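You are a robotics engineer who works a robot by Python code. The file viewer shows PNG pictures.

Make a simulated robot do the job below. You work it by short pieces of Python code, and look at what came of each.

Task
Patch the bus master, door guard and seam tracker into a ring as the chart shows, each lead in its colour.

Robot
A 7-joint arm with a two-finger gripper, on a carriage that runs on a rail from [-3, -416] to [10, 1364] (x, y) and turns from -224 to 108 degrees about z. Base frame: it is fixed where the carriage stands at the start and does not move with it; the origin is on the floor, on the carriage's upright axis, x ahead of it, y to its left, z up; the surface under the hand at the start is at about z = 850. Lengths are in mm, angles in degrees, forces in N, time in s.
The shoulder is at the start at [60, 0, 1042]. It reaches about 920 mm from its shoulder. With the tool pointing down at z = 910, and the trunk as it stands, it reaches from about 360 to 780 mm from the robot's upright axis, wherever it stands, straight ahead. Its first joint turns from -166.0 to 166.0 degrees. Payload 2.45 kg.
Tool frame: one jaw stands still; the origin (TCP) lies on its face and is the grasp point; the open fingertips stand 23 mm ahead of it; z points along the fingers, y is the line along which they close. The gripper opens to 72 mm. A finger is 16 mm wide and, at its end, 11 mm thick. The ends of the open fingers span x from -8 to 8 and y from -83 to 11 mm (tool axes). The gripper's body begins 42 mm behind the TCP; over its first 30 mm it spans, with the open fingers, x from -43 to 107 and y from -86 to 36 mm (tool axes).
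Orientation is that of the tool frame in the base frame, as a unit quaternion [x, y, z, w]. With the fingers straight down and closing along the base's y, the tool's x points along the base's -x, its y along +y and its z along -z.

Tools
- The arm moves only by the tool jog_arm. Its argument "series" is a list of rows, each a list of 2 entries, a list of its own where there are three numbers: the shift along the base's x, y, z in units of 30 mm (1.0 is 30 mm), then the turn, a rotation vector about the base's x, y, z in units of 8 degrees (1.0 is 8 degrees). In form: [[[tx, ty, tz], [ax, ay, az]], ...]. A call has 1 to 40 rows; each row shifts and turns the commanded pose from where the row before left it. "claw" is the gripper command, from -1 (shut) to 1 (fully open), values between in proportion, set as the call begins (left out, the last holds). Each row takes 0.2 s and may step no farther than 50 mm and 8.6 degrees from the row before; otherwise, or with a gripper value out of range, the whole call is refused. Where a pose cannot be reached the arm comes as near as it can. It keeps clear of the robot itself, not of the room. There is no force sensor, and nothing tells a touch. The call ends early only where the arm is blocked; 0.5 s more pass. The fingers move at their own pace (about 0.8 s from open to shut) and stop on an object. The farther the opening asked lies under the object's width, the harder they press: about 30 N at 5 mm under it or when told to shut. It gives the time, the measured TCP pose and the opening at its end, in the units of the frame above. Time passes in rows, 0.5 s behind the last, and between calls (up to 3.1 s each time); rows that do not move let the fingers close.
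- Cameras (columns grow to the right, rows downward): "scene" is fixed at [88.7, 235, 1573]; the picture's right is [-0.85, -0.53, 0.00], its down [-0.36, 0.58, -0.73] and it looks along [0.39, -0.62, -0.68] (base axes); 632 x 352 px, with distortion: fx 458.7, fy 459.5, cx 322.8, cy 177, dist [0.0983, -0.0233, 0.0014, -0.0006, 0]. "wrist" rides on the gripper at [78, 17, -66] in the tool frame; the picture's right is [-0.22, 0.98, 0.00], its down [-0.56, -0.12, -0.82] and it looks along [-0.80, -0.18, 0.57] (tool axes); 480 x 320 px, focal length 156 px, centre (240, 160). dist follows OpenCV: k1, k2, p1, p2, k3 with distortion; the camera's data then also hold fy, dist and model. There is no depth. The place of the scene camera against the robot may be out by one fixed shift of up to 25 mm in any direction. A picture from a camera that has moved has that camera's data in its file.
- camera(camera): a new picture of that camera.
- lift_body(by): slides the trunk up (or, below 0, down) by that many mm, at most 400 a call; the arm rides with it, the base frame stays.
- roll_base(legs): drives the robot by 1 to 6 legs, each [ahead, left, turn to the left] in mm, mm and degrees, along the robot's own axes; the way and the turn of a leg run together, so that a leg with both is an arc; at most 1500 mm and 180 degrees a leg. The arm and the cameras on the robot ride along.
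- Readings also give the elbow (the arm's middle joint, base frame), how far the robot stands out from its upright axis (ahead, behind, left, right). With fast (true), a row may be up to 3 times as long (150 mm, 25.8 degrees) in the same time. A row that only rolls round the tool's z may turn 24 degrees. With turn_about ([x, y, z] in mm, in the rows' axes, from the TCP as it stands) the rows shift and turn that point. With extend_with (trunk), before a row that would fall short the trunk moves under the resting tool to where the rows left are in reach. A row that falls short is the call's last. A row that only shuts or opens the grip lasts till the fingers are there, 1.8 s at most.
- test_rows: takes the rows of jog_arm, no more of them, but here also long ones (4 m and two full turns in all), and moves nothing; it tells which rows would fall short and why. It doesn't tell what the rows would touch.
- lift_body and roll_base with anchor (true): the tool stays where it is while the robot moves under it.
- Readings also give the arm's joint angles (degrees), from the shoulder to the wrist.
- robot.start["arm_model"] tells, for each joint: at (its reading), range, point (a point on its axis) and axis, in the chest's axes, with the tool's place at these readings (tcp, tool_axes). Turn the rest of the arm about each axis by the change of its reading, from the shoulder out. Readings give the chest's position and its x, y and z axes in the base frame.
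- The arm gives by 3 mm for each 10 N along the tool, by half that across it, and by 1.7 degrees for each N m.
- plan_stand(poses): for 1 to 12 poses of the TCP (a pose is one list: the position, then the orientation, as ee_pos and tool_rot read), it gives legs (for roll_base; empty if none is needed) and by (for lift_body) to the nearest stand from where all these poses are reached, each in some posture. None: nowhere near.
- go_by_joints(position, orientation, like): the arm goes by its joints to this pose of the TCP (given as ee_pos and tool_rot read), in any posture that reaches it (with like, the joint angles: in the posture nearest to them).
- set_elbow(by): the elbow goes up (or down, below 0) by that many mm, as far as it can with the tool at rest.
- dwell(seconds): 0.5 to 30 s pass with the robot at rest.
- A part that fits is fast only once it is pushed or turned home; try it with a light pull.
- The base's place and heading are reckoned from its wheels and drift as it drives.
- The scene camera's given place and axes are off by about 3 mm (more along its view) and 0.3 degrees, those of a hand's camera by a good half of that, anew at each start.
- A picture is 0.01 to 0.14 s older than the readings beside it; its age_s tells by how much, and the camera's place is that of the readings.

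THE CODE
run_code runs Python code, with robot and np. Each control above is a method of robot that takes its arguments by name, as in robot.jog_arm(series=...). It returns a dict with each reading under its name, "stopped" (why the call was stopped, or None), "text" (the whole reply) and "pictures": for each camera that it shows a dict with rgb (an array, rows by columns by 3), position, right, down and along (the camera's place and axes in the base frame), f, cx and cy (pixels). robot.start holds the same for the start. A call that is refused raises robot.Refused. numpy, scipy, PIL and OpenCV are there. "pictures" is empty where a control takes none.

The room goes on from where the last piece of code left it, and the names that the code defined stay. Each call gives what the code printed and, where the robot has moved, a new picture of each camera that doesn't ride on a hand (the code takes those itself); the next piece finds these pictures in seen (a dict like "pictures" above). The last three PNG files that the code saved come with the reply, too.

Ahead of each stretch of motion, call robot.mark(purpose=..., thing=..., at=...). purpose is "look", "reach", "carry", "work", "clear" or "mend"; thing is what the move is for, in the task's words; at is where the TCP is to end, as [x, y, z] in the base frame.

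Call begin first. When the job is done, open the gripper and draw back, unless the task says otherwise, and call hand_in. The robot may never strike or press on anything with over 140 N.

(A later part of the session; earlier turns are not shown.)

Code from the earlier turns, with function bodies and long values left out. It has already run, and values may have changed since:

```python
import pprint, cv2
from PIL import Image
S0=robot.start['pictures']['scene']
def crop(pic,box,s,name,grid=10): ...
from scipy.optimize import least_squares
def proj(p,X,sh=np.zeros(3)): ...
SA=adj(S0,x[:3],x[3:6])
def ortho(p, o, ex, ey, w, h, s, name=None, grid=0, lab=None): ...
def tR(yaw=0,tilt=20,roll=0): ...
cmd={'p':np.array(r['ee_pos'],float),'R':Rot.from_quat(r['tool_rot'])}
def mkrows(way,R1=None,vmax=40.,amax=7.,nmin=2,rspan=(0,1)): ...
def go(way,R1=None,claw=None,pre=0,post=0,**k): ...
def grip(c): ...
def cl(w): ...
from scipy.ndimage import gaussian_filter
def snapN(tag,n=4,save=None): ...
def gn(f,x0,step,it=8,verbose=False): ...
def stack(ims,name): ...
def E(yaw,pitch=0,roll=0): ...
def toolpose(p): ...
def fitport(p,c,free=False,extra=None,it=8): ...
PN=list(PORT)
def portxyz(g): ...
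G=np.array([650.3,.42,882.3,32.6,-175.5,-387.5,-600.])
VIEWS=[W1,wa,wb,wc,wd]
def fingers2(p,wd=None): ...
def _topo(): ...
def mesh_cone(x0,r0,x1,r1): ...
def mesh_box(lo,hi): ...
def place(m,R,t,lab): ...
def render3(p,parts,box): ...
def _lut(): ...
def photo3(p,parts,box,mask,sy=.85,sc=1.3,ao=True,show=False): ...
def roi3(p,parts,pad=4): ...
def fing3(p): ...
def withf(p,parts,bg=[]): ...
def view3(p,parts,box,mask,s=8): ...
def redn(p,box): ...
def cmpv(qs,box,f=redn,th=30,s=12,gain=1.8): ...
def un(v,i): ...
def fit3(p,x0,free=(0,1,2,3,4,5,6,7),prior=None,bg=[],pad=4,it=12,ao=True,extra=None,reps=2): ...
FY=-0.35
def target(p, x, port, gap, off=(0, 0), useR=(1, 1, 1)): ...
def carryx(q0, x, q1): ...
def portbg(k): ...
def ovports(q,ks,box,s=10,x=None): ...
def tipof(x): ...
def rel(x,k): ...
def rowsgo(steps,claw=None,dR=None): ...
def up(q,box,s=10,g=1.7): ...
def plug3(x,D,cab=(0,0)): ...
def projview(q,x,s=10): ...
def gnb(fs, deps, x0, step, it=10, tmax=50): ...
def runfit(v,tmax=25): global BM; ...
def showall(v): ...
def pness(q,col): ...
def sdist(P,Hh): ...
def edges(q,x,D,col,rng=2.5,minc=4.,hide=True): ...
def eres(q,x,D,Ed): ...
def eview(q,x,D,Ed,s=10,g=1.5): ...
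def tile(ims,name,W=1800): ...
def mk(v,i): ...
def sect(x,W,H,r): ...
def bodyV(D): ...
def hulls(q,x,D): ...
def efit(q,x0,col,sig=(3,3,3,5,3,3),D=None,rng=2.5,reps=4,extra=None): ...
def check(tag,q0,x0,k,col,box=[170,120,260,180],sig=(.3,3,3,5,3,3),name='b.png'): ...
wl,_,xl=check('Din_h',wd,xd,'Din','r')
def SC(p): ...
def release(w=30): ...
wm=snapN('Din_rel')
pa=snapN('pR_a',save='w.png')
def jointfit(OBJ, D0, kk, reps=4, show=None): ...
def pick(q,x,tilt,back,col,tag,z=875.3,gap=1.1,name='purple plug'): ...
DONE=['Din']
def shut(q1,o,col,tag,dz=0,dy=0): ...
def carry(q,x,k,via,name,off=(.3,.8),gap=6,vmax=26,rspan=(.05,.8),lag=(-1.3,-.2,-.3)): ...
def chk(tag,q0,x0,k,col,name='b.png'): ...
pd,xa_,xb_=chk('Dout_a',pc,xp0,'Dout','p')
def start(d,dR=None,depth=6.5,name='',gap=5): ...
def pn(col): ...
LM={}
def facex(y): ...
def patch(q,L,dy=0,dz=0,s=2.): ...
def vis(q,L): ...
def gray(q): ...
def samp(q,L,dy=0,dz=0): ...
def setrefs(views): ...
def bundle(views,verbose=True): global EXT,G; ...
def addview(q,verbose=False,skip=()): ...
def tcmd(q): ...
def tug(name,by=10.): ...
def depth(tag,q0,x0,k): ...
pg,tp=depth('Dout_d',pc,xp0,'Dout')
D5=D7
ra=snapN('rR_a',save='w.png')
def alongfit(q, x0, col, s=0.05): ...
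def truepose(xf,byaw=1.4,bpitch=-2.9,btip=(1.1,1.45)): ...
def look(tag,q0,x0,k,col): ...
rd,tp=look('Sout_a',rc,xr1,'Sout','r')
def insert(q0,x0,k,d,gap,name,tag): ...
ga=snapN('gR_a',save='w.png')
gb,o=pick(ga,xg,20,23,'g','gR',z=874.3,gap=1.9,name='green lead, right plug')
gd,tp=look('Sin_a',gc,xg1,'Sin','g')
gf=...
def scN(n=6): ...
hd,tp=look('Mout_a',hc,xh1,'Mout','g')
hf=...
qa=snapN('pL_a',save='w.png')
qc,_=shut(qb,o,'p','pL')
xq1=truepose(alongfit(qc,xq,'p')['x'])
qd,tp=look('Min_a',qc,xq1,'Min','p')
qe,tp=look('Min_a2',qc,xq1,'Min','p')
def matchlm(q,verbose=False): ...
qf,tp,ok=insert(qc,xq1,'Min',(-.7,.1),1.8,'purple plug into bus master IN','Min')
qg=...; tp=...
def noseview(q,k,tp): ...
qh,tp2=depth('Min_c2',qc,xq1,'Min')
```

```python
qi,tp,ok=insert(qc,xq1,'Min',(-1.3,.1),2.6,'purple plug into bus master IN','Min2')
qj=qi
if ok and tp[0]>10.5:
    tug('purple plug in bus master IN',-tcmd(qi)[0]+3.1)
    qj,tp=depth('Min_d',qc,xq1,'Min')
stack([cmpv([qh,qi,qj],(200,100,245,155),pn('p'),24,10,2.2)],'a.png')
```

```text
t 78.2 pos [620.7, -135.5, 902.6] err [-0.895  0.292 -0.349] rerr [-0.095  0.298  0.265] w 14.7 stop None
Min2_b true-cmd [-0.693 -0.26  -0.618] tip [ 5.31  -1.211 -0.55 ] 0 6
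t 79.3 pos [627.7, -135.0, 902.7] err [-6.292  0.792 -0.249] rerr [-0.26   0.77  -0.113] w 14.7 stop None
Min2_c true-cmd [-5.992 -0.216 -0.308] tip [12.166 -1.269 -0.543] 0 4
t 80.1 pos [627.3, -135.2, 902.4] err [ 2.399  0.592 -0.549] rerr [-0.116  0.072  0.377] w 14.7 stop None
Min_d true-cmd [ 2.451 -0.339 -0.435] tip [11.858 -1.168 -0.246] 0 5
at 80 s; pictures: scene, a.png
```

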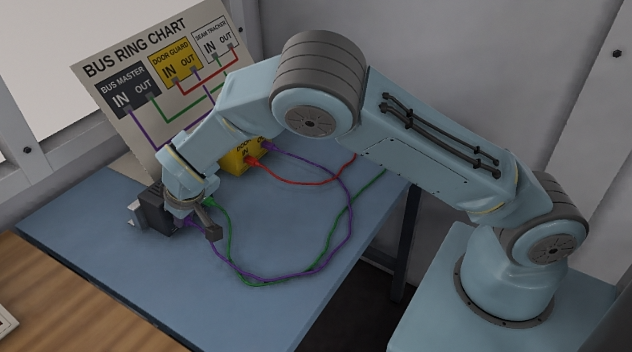

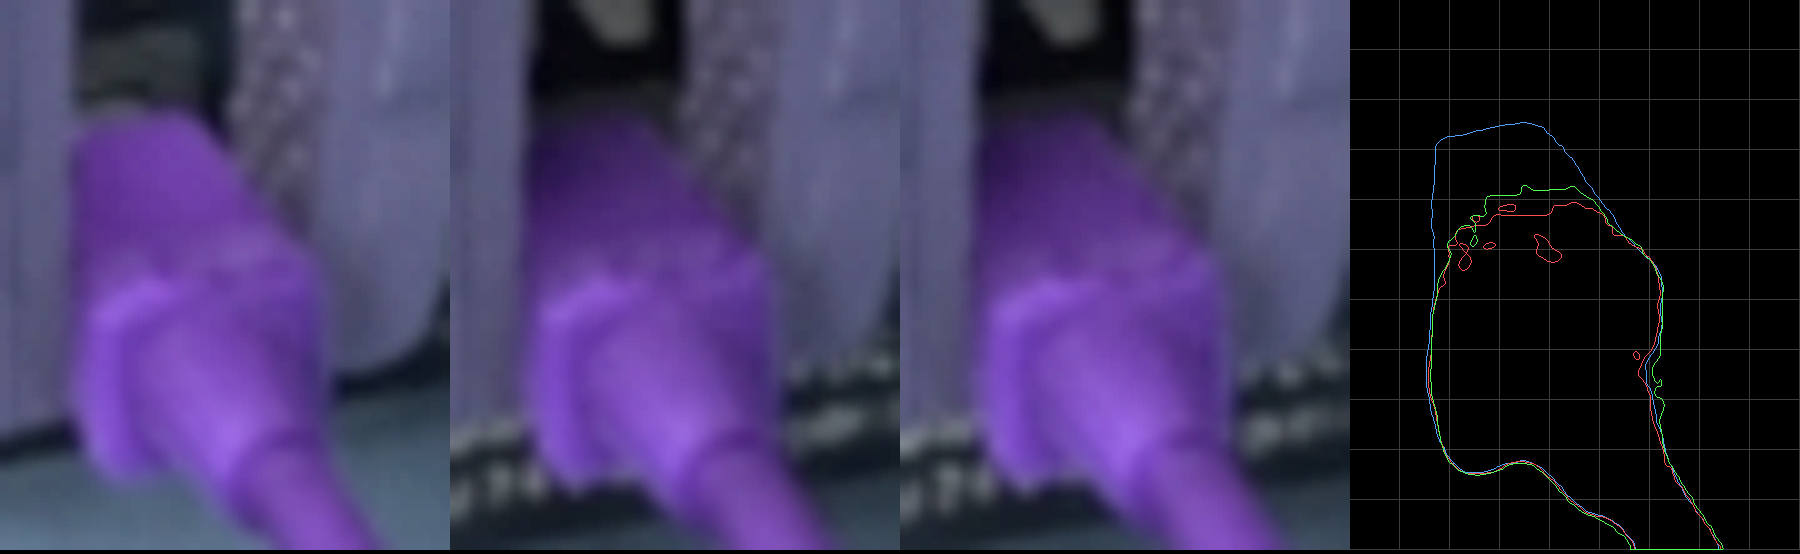

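```python
DONE.append('Min')
release()
qk=snapN('Min_rel');addview(qk,False,skip=DONE)
c=cmd['p'].copy();end=np.array([390.,-350.,1130.])
way=[c+[-1,2.5,8],c+[-10,3,34],[560,-175,1010],end]
rows,_,_=mkrows(way,tR(0,8),vmax=44,rspan=(.2,1));print(len(rows),robot.test_rows(series=rows)['text'])
robot.mark(purpose='clear',thing='patched leads',at=list(map(float,end)))
r=go(way[:2],vmax=16)
ql=snapN('Min_up');addview(ql,False,skip=DONE)
r=go(way[2:],tR(0,8),claw=1,vmax=44)
print(r['joint angles'],r['elbow'])
qm=snapN('end',save='w.png')
S=scN(8)
Image.fromarray(np.clip(np.array(crop(S,(120,60,420,320),6,None,0))*1.35,0,255).astype(np.uint8)).save('a.png')
Image.fromarray(np.clip(np.array(crop(ql,(0,50,300,180),6,None,0))[::-1,::-1]*1.5,0,255).astype(np.uint8)).save('b.png')
```

```text
t 80.7 pos [624.7, -135.1, 903.5] err [-0.201  0.692  0.551] rerr [-0.036 -0.173 -0.074] w 29.8 stop None
14 every row is in reach
t 82.0 pos [616.6, -132.1, 938.7] err [1.699 0.692 1.751] rerr [-0.036 -0.173 -0.074] w 29.8 stop None
t 84.9 pos [390.9, -351.4, 1128.2] err [ 0.9 -1.4 -1.8] rerr [-0.245 -0.375  0.213] w 72.1 stop None
[-48.7, -5.7, -47.1, 126.1, -21.4, 57.8, -10.6] [68.3, -371.5, 1449.5]
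at 85 s; pictures: scene, w.png, a.png, b.png
```

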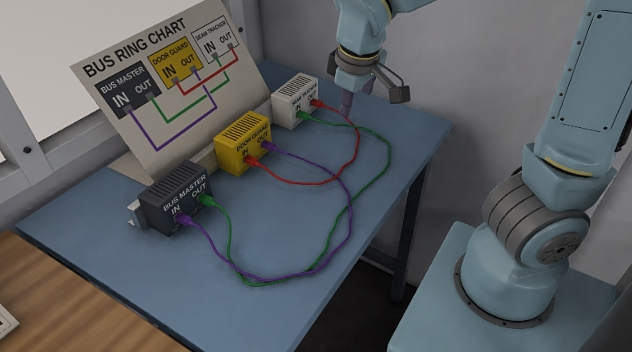

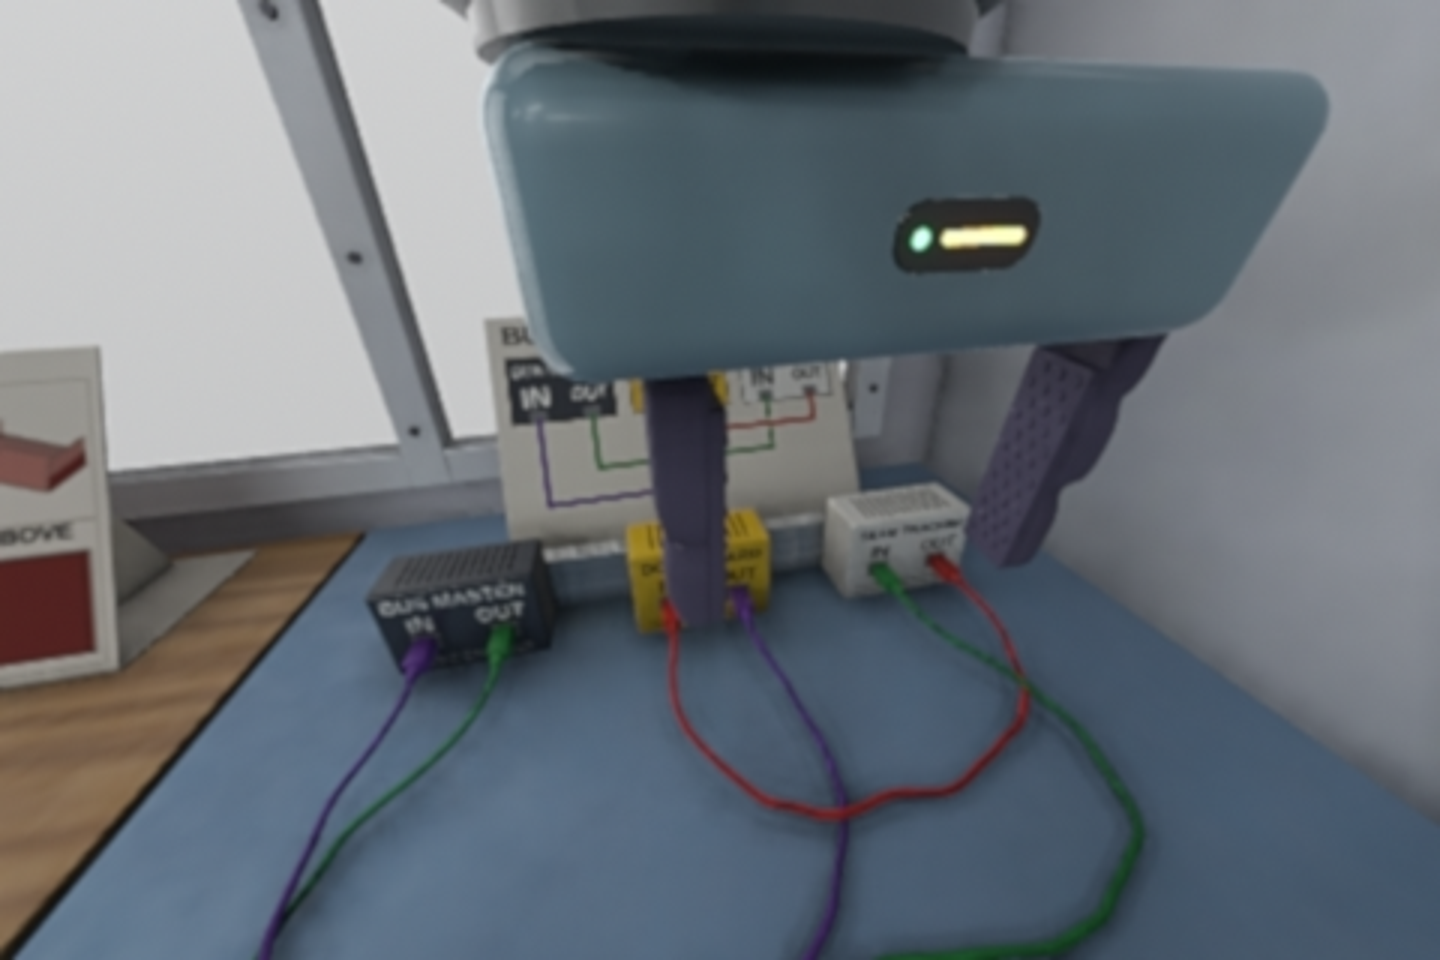

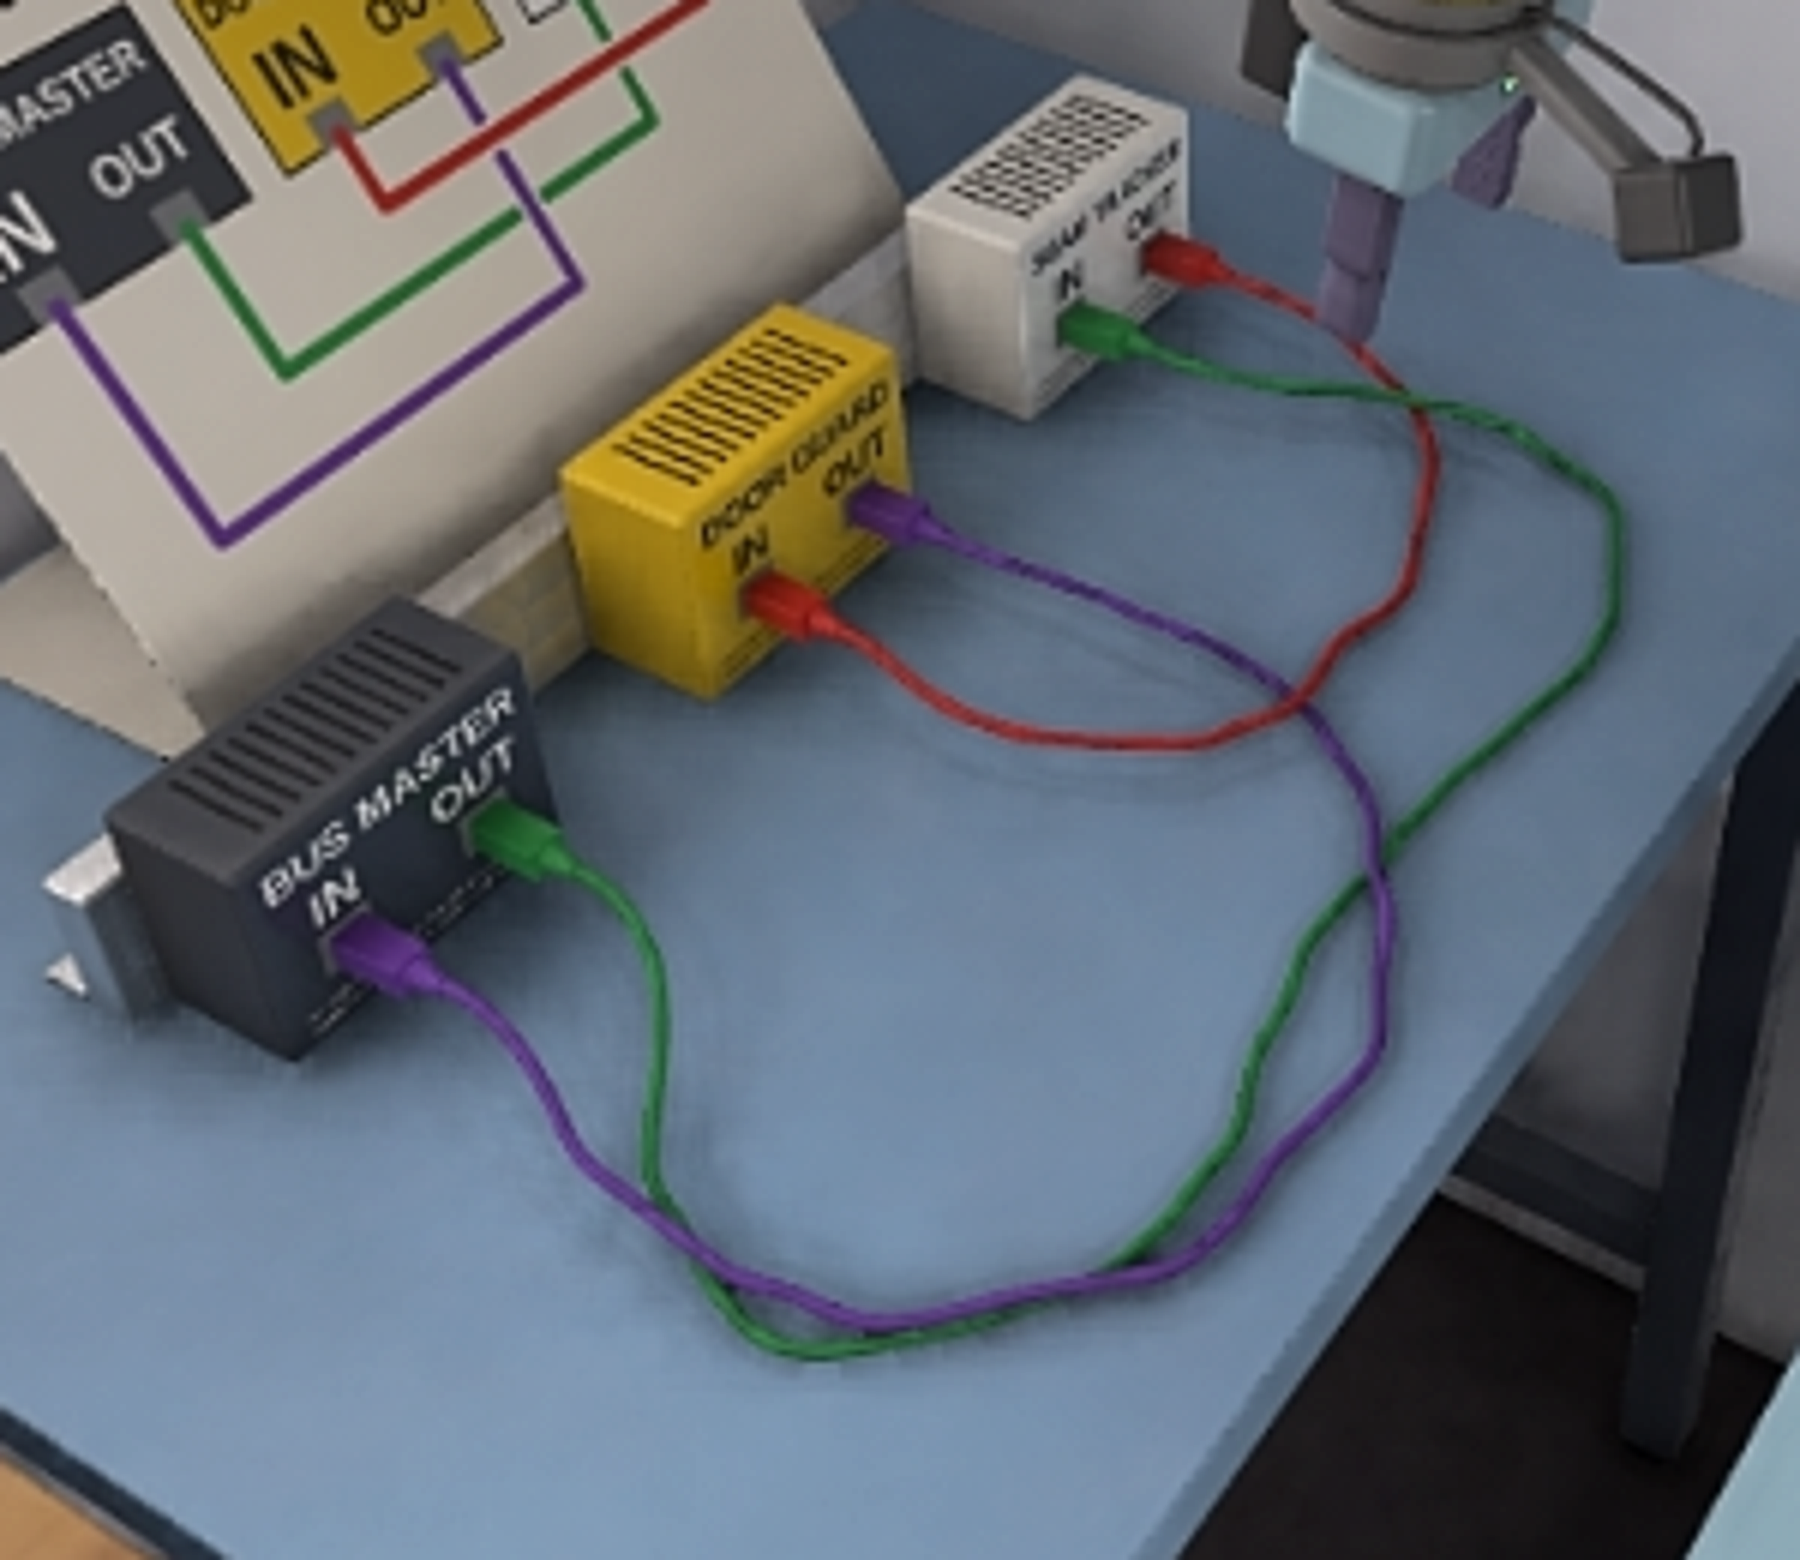

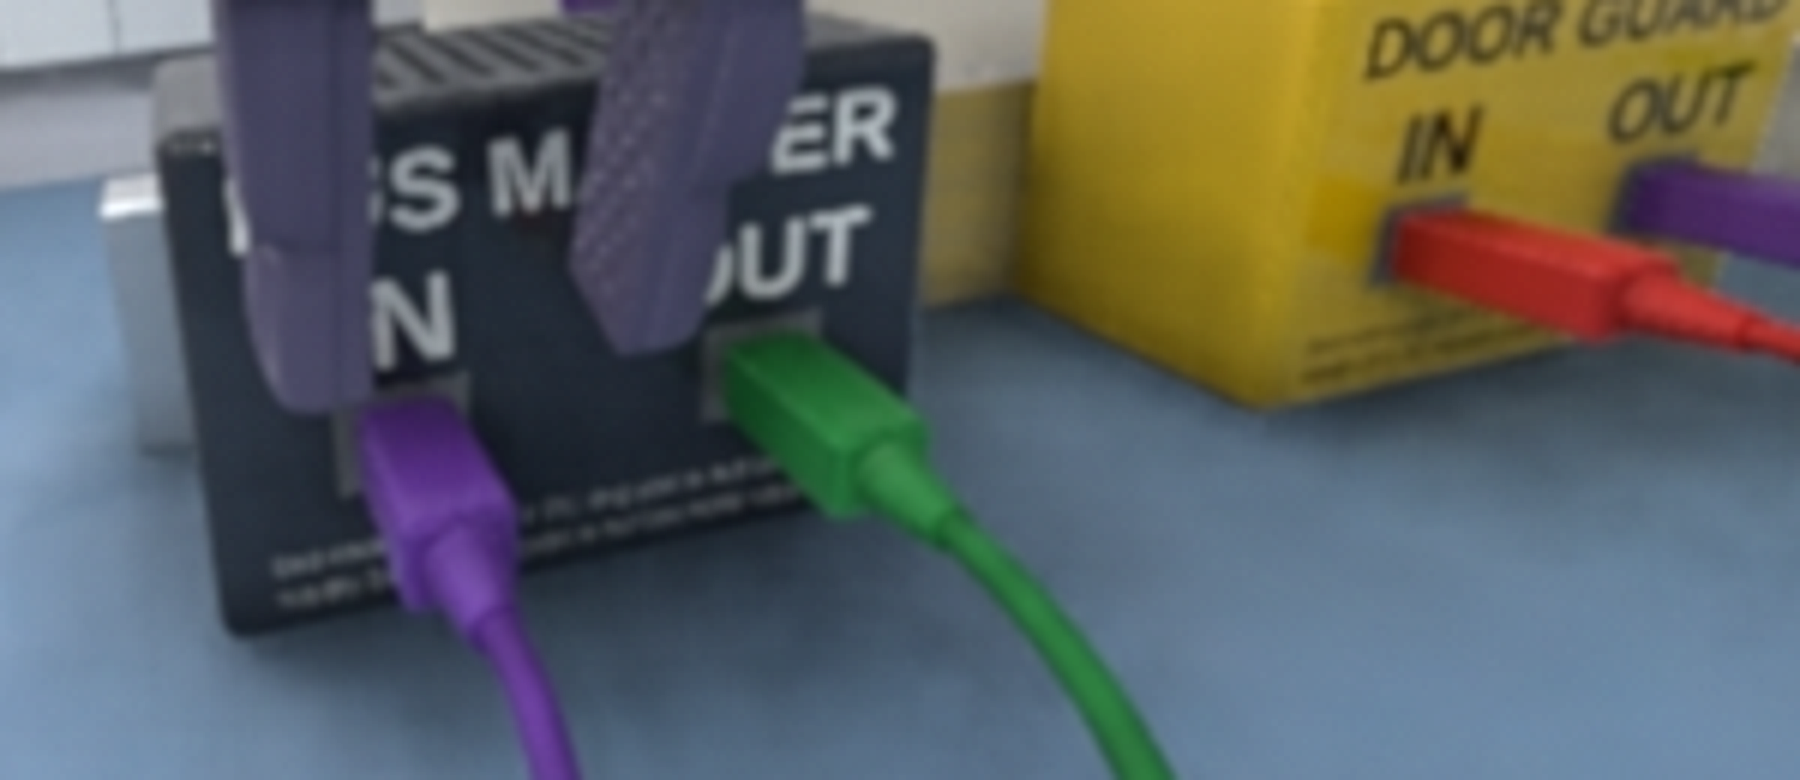

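```python
for k,col in zip(PN,'pgrpgr'):
    c=fitport(SA,portxyz(G)[k])['c']
    o=efit(S,np.r_[c,0,0,0],col,sig=(4,2,.3,4,2,.5),rng=2);print(k,'front face - port',o['x'][:3]-c,'+-',o['sd'][0].round(1),'angles',o['x'][3:5])
d=np.abs(S['rgb'].astype(float)/S['rgb'].mean()-S0['rgb']/S0['rgb'].mean()).mean(2)
Image.fromarray(np.clip(d*300,0,255).astype(np.uint8)).resize((1264,704)).save('a.png')
```

```text
Min front face - port [-0.435  0.008 -0.009] +- 0.5 angles [0.27  0.705]
Mout front face - port [-0.42   0.272 -0.009] +- 0.6 angles [-1.767 -0.013]
Din front face - port [-1.911  0.204 -0.019] +- 0.6 angles [-2.955 -0.014]
Dout front face - port [ 0.616  0.048 -0.   ] +- 0.6 angles [0.172 0.168]
Sin front face - port [-0.948  0.039 -0.009] +- 0.7 angles [1.035 0.421]
Sout front face - port [-1.098 -0.026 -0.007] +- 0.7 angles [0.699 0.236]
at 85 s; pictures: a.png
```

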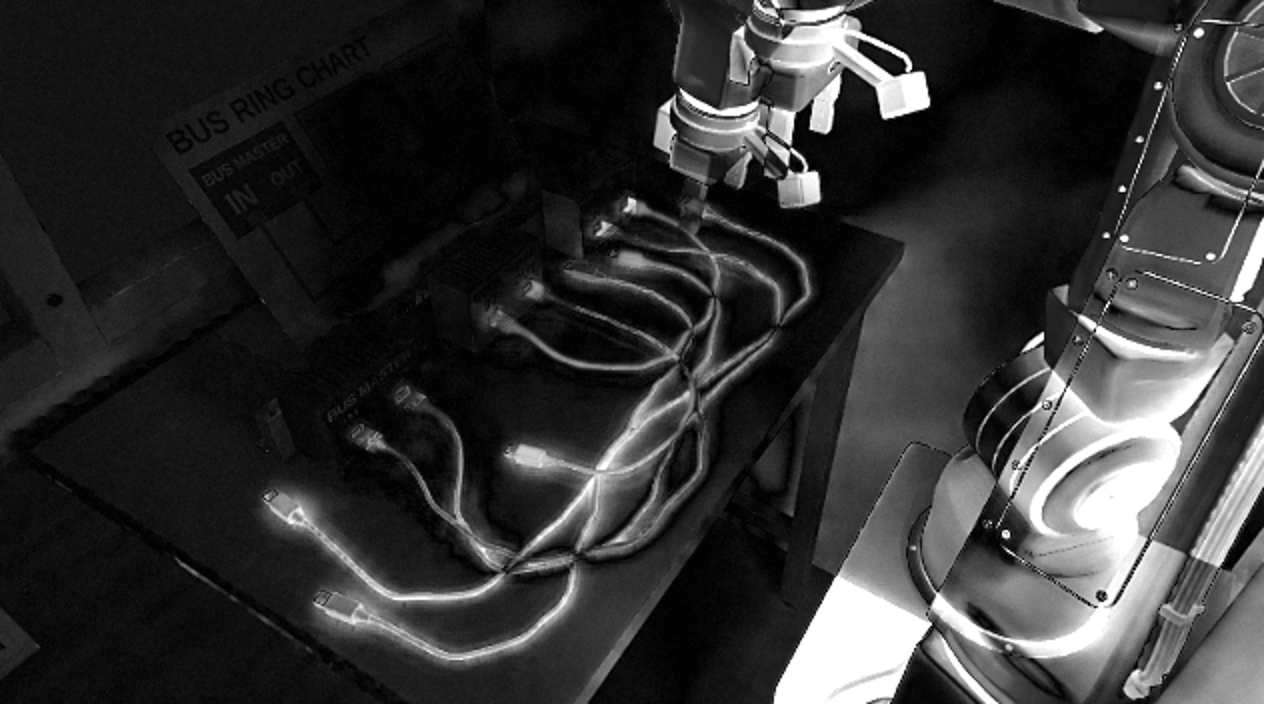

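```python
def mfit(k,col,vs):
    P=portxyz(G)[k];x=np.r_[P+[-.7,0,.3],0,0,0]
    for rep in range(4):
        ED=[edges(q['ba'],x,D5,col,rng=3 if rep<2 else 1.8) for q in vs]
        def f(v): return np.concatenate([(lambda r:r/np.sqrt(1+(r/.7)**2))(eres(q['ba'],np.r_[v[:3]+v[6+3*i:9+3*i],v[3:6]],D5,Ed))/.5 for i,(q,Ed) in enumerate(zip(vs,ED))]+[v[6:]/.2,(v[:3]-P)/3,v[3:6]/6])
        o=least_squares(f,np.r_[x,np.zeros(3*len(vs))]);x=o.x[:6]
    sd=np.sqrt(np.diag(np.linalg.inv(o.jac.T@o.jac)))[:6]
    print(k,[q['tag'] for q in vs],'\n   front-port',x[:3]-P,'ang',x[3:],'sd',sd[[0,1,3]],'rms',[round(float(np.sqrt(np.mean(eres(q['ba'],x,D5,Ed)**2))),2) for q,Ed in zip(vs,ED)])
    return x,[eview(q['ba'],x,D5,Ed,7) for q,Ed in zip(vs,ED)]
_,i1=mfit('Din','r',[pa,pd,pg,hd,hf,qd,ql])
mfit('Din','r',[pd,pg,hd,hf]);mfit('Din','r',[hd,hf,qd,ql]);
_,i2=mfit('Dout','p',[gd,gf,ra,hd,hf])
_,i3=mfit('Sout','r',[ga,gb,gd,gf])
_,i4=mfit('Mout','g',[qa,qd,qj,ql])
_,i5=mfit('Min','p',[qk,ql])
tile(i1,'a.png',1700);tile(i2+i3,'b.png',1700)
stack([cmpv([wl,wm],(200,100,245,155),pn('r'),25,9,2.2),cmpv([qj,qk],(200,100,245,155),pn('p'),20,9,2.2)],'c.png')
```

```text
Din ['pR_a', 'Dout_a', 'Dout_d', 'Mout_a', 'Mout_d', 'Min_a', 'Min_up'] 
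   front-port [-1.289  0.191  0.531] ang [-4.379  1.941 -0.234] sd [0.115 0.124 0.214] rms [0.57, 0.32, 0.37, 0.37, 0.37, 0.32, 0.29]
Din ['Dout_a', 'Dout_d', 'Mout_a', 'Mout_d'] 
   front-port [-1.253  0.14   0.612] ang [-4.486  1.762 -1.14 ] sd [0.168 0.145 0.236] rms [0.3, 0.36, 0.38, 0.36]
Din ['Mout_a', 'Mout_d', 'Min_a', 'Min_up'] 
   front-port [-1.138  0.528  0.222] ang [-3.13   2.28  -1.257] sd [0.462 0.599 1.11 ] rms [0.27, 0.3, 0.27, 0.24]
Dout ['Sin_a', 'Sin_d', 'rR_a', 'Mout_a', 'Mout_d'] 
   front-port [-0.216 -0.464  0.831] ang [-1.419 -0.805  3.197] sd [0.148 0.183 0.443] rms [0.37, 0.42, 0.46, 0.35, 0.37]
Sout ['gR_a', 'gR_c', 'Sin_a', 'Sin_d'] 
   front-port [-0.081 -0.284  0.808] ang [-0.252 -0.165  0.394] sd [0.22  0.141 0.296] rms [0.35, 0.37, 0.32, 0.29]
Mout ['pL_a', 'Min_a', 'Min_d', 'Min_up'] 
   front-port [-1.246  0.706  0.551] ang [-1.044 -1.169 -4.001] sd [0.331 0.243 0.44 ] rms [0.33, 0.27, 0.3, 0.23]
Min ['Min_rel', 'Min_up'] 
   front-port [-1.923  0.13   1.476] ang [ 0.751 -1.646  1.603] sd [0.606 0.221 0.335] rms [0.32, 0.24]
at 85 s; pictures: a.png, b.png, c.png
```

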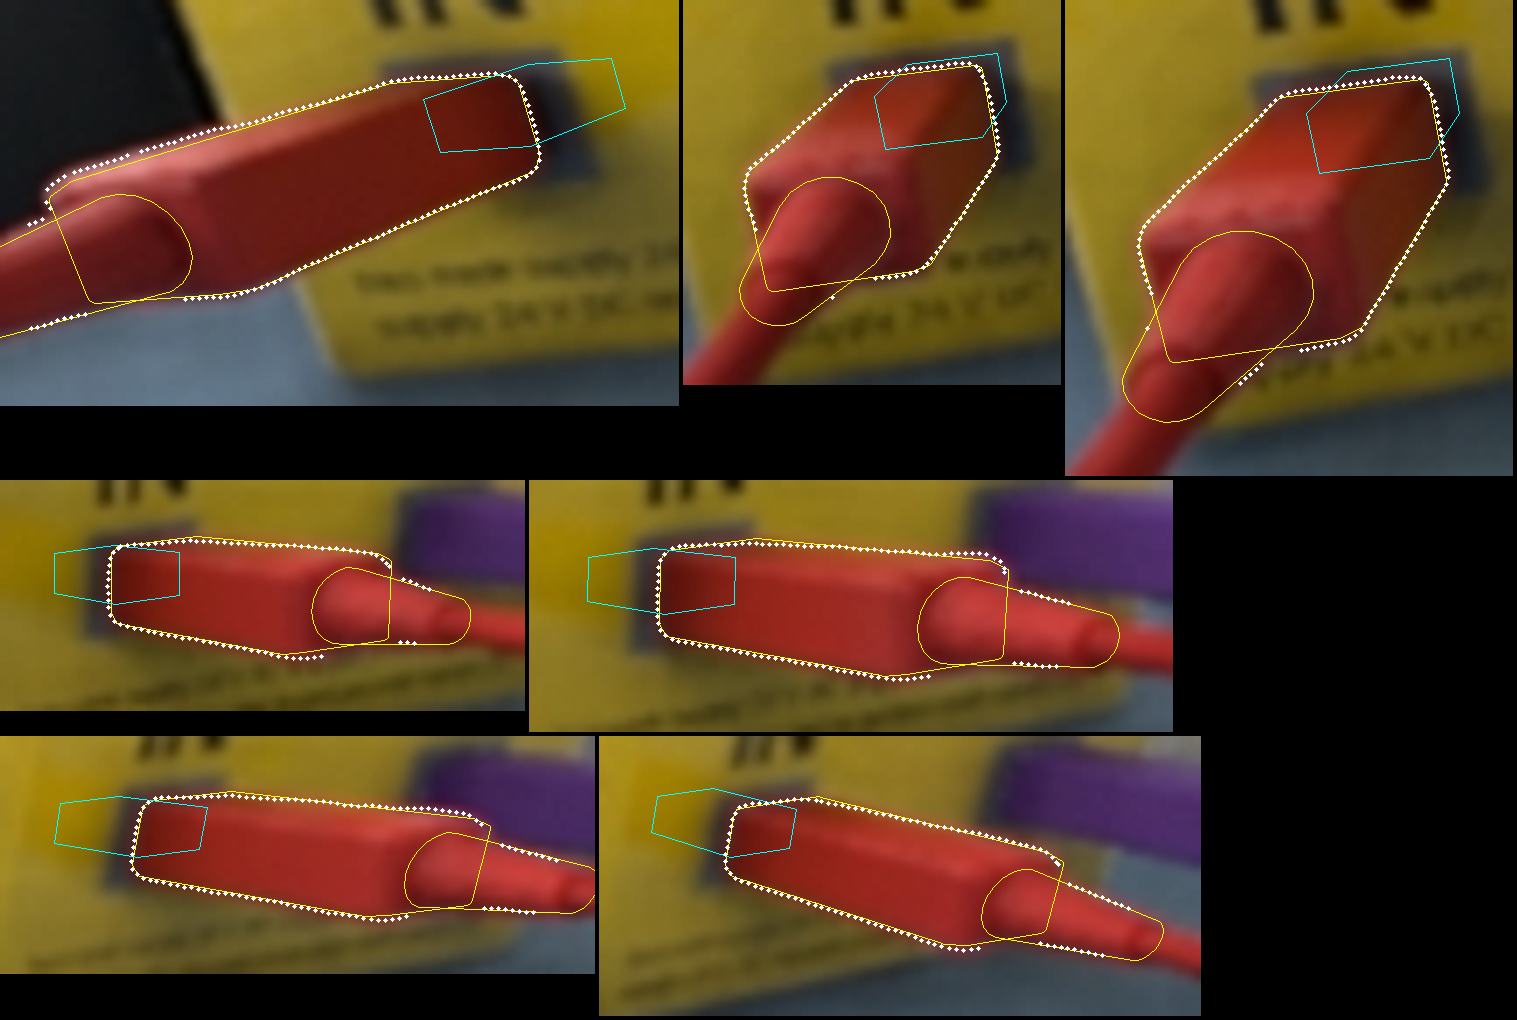

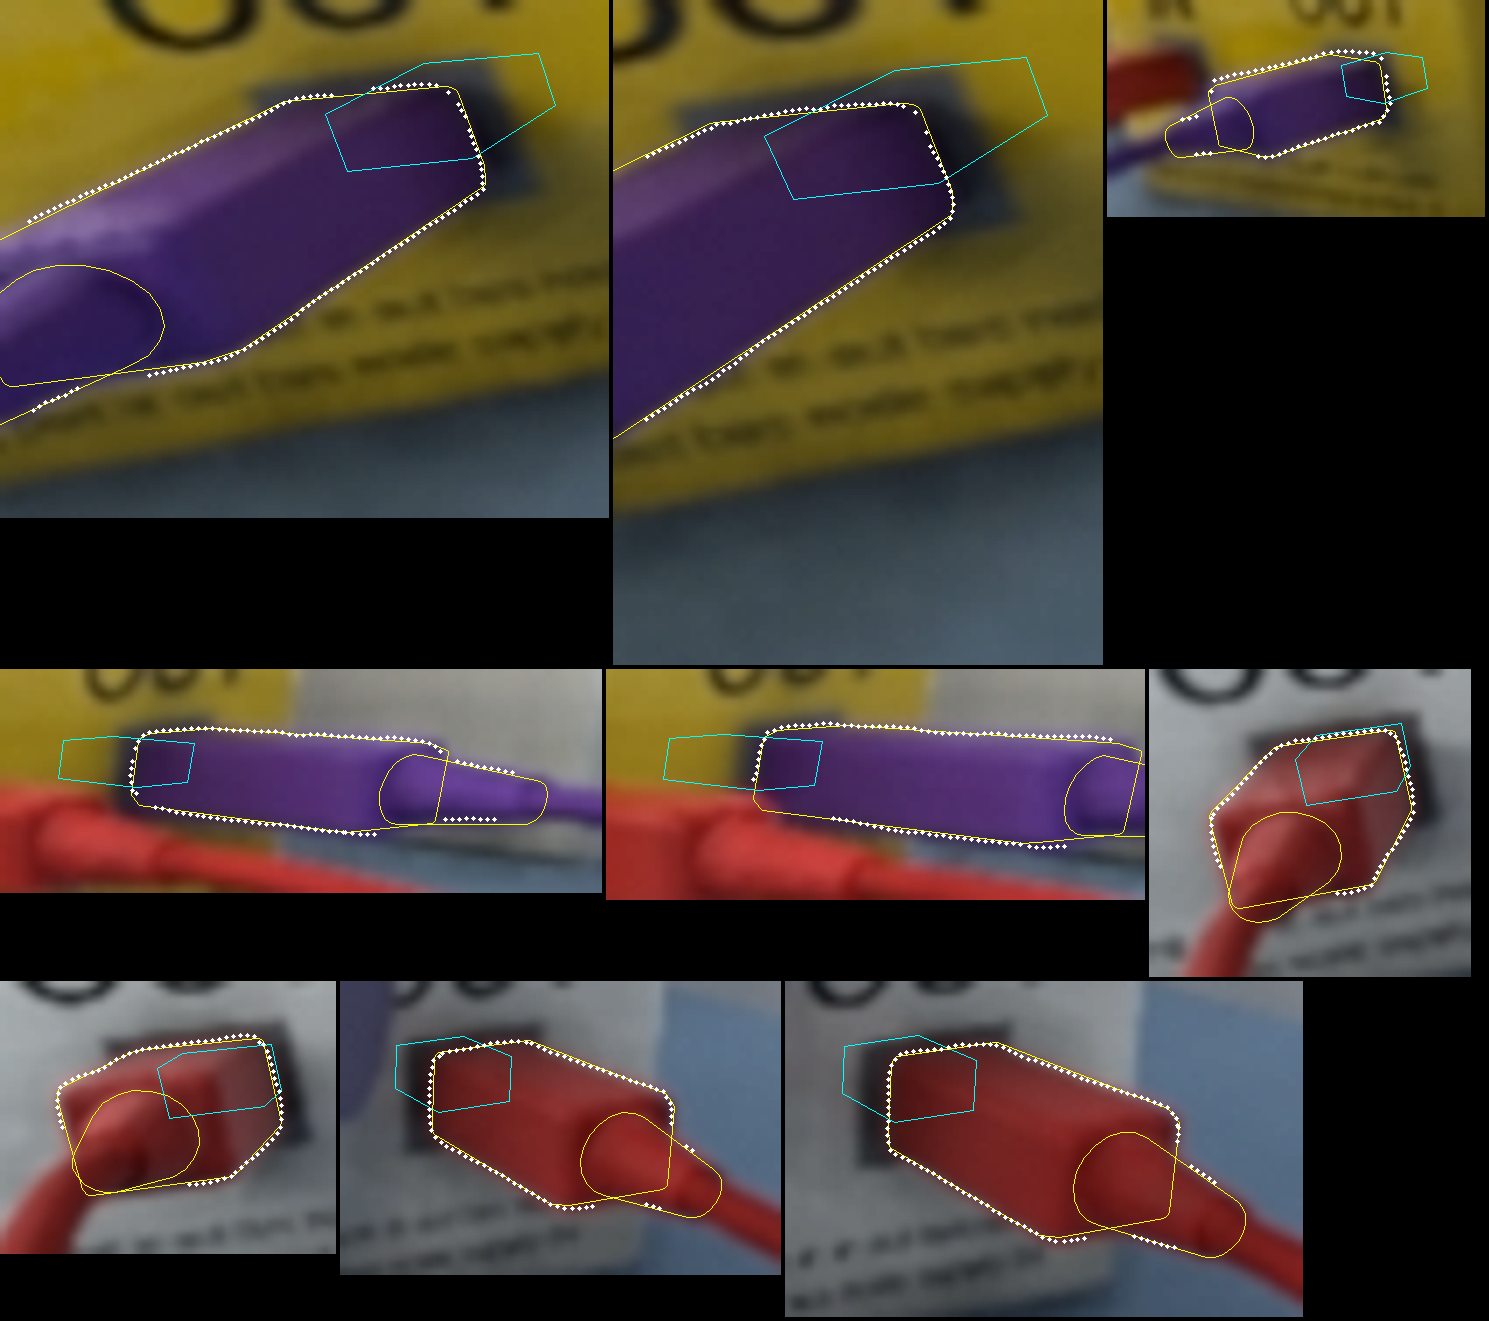

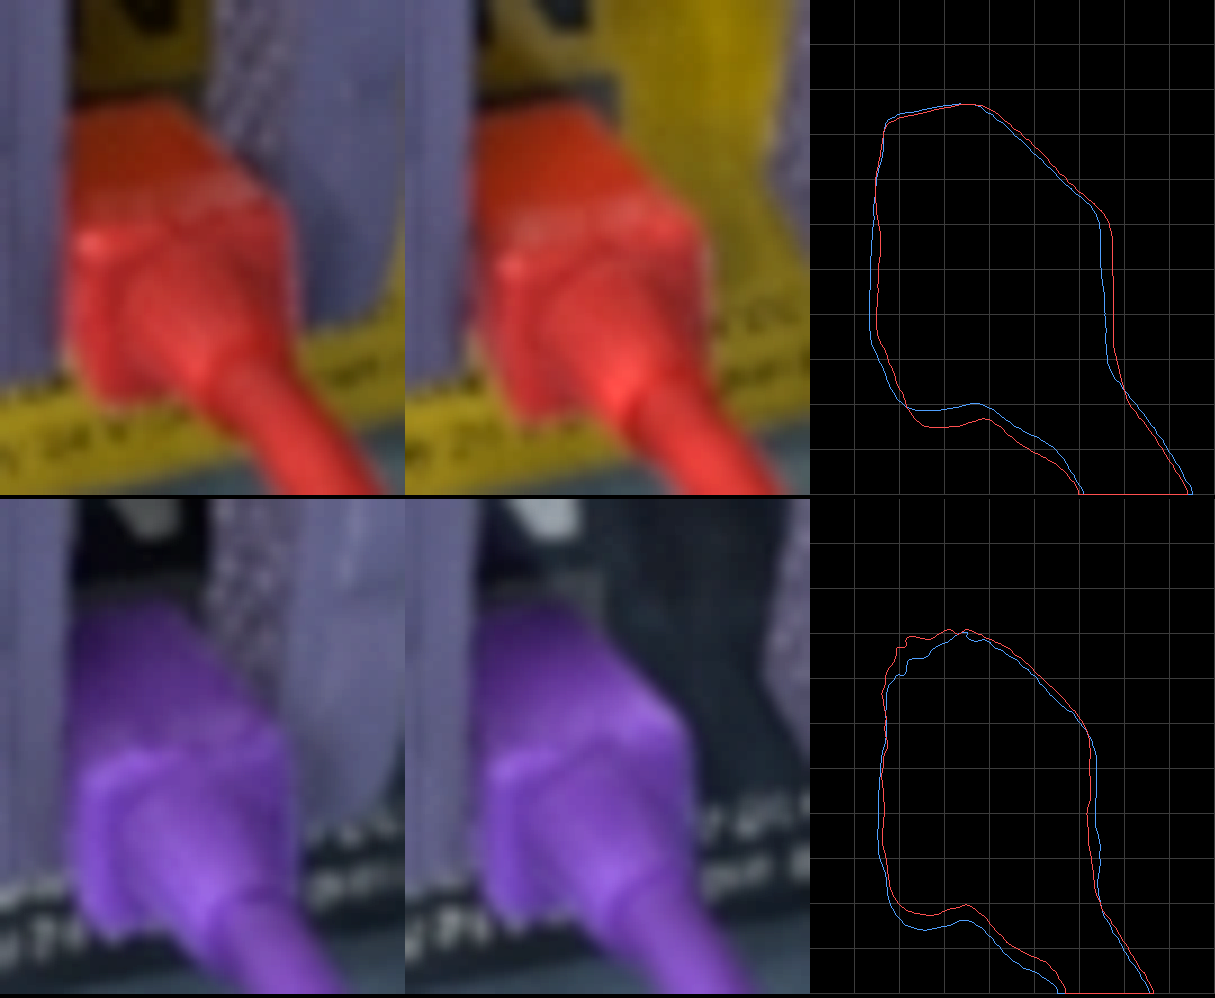

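```python
xD,_=mfit('Din','r',[pa,pd,pg,hd,hf,qd,ql]);P=portxyz(G)['Din'];print(xD,P)
g=np.array([xD[0]-24,P[1]+13,924.])
robot.mark(purpose='mend',thing='red plug in door guard IN',at=[float(xD[0]-22),float(P[1]+8.4),900.])
r=go([[575,-343,975],g],tR(FY,20),claw=cl(30),vmax=44,rspan=(0,.85))
ma=snapN('mend_a',save='w.png');addview(ma,True,skip=DONE);print(tcmd(ma),len(ma['lm']))
o=alongfit(ma,xD,'r');print(o['x'],o['x'][:3]-P,o['rms'],truepose(o['x']))
```

```text
Din ['pR_a', 'Dout_a', 'Dout_d', 'Mout_a', 'Mout_d', 'Min_a', 'Min_up'] 
   front-port [-1.289  0.191  0.531] ang [-4.379  1.941 -0.234] sd [0.115 0.124 0.214] rms [0.57, 0.32, 0.37, 0.37, 0.37, 0.32, 0.29]
[ 646.431 -354.     884.014   -4.379    1.941   -0.234] [ 647.72  -354.19   883.483]
t 87.4 pos [621.2, -343.6, 924.0] err [-1.231 -2.41   0.   ] rerr [-0.318  0.078  0.177] w 30.6 stop None
cost 226 801 G [ 647.412    0.377  883.454   31.983 -176.088 -386.208 -596.305] ext [-0.364  0.243  0.042  0.046 -0.003  0.053]
[-1.397 -2.179  0.429] 10
[ 646.474 -353.438  884.903   -2.783   -2.461    0.103] [-1.246  0.753  1.42 ] 0.23192982914391622 [ 646.428 -354.243  884.061   -4.183    0.439    0.   ]
at 87 s; pictures: scene, w.png
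```

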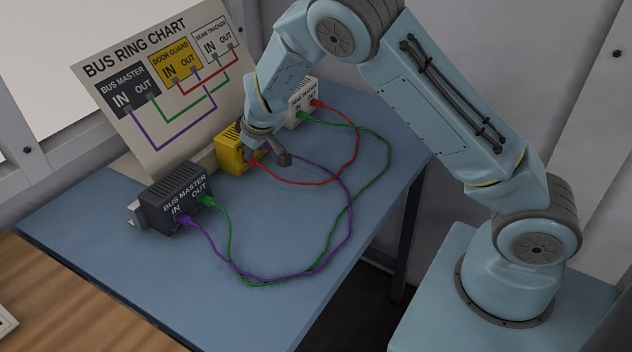

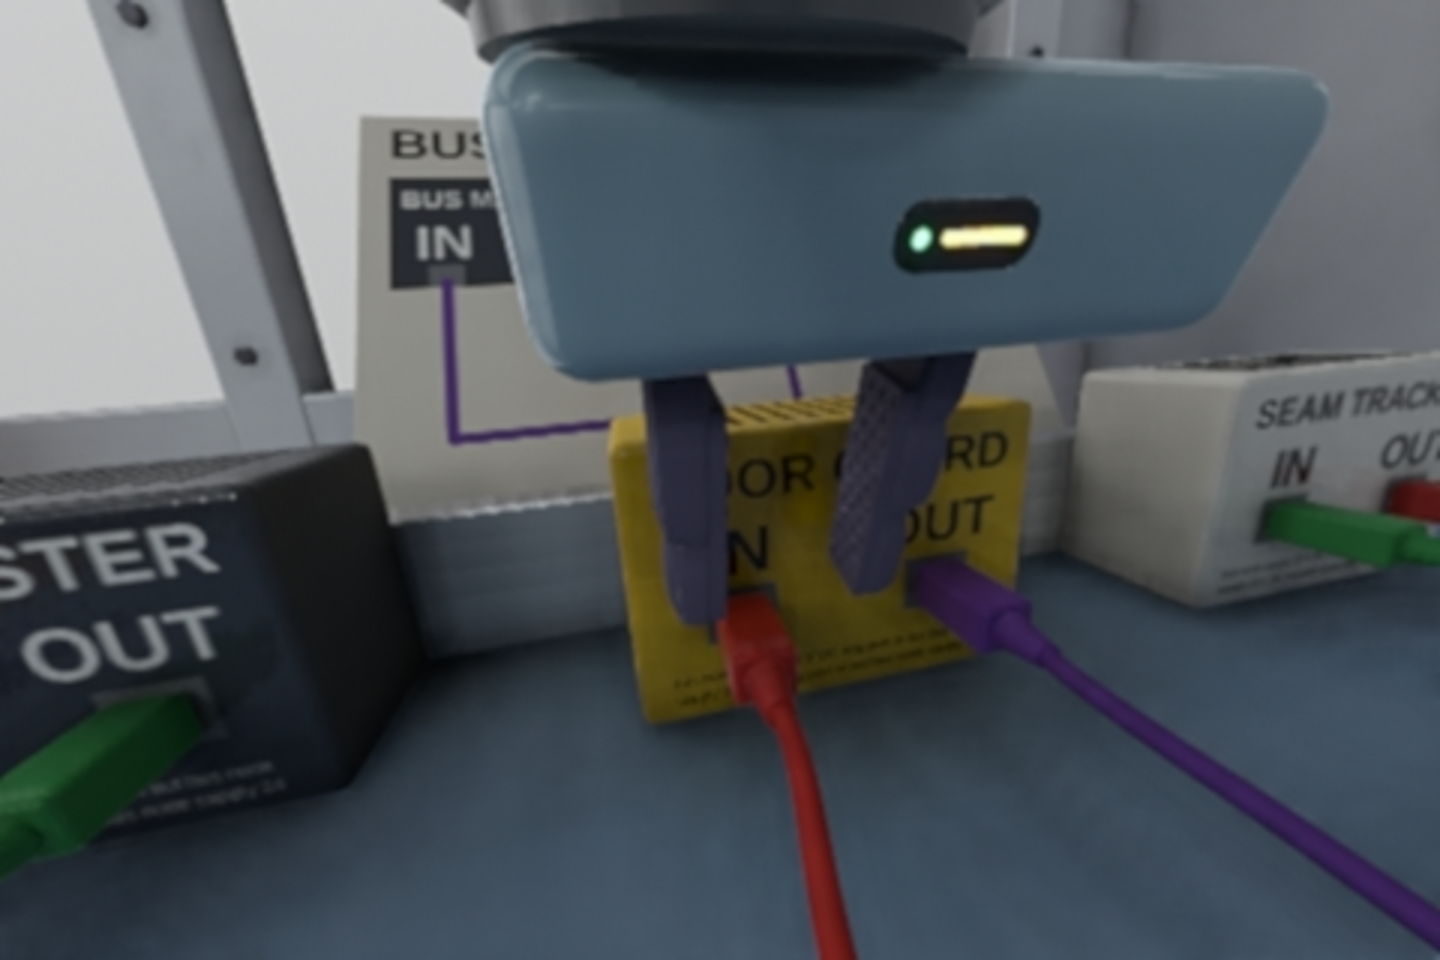

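```python
c=cmd['p'].copy()
r=go([[c[0]+1,c[1]+1.6,912],[625,c[1]+1.2,902.5],[625.5,-344.2,900.3]],vmax=8)
mb=snapN('mend_b');addview(mb,False,skip=DONE);print(tcmd(mb),toolpose(mb['ba'])[0],len(mb['lm']))
o=alongfit(mb,xD,'r');print(o['x'][:3]-P,o['rms'],truepose(o['x']))
tile([o['im'],up(mb,(140,80,300,200),6)],'a.png',1800)
```

```text
t 88.9 pos [625.2, -345.3, 900.6] err [-0.3 -1.1  0.3] rerr [-0.318  0.078  0.177] w 30.6 stop None
[-0.357 -0.56   0.37 ] [ 625.141 -345.14   900.81 ] 4
[-1.251  0.689  1.044] 0.10757158060608793 [ 646.49  -354.308  883.684    0.167    0.999    0.   ]
at 89 s; pictures: scene, a.png
```

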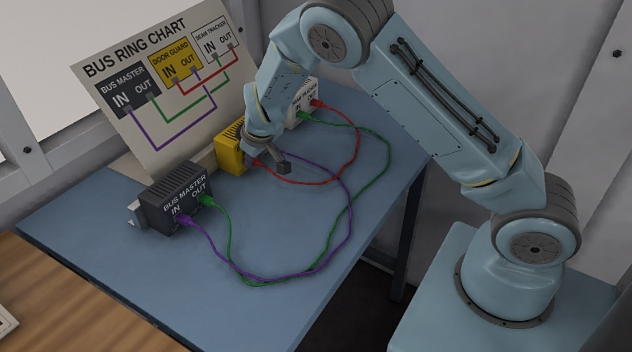

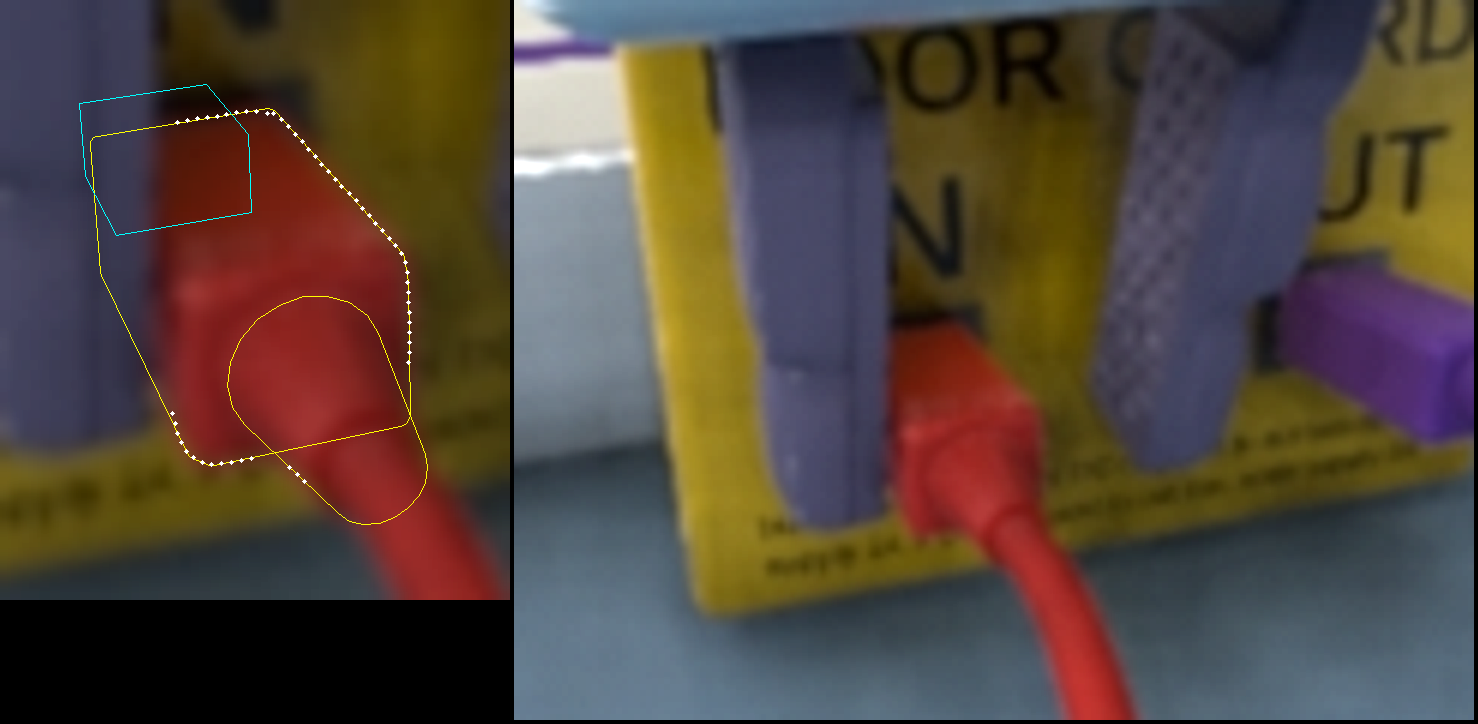

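```python
grip(-1)
mc=snapN('mend_c');addview(mc,False,skip=DONE);o=alongfit(mc,xD,'r');xm=truepose(o['x']);print(tcmd(mc),xm,rel(xm,'Din'))
robot.mark(purpose='work',thing='press red plug home in door guard IN',at=list(map(float,cmd['p']+[1.5,0,0])))
dR=E(0,-1.0);tv=np.array([28.,-8.5,-17])
r=rowsgo([np.array([2.2,-.2,0])+tv-dR.apply(tv),(2.2,0,0),(2,0,0),(1.6,0,0),(1,0,0)],dR=dR)
md,tp=depth('mend_d',mc,xm,'Din')
stack([cmpv([mb,mc,md],(200,100,245,160),pn('r'),25,9,2.2)],'a.png')
```

```text
t 89.6 pos [625.2, -345.8, 900.6] err [-0.3 -1.6  0.3] rerr [-0.298  0.078  0.065] w 14.6 stop None
[-0.344 -1.142  0.295] [ 646.466 -354.49   883.694   -0.236    0.718    0.   ] [10.779 -0.263  0.09 ]
t 90.9 pos [627.1, -346.2, 900.7] err [-7.108 -1.8    0.891] rerr [-0.196  0.719 -0.502] w 14.6 stop None
mend_d true-cmd [-8.088 -0.615  0.268] tip [11.685 -0.095 -0.6  ] 0 7
at 91 s; pictures: scene, a.png
```

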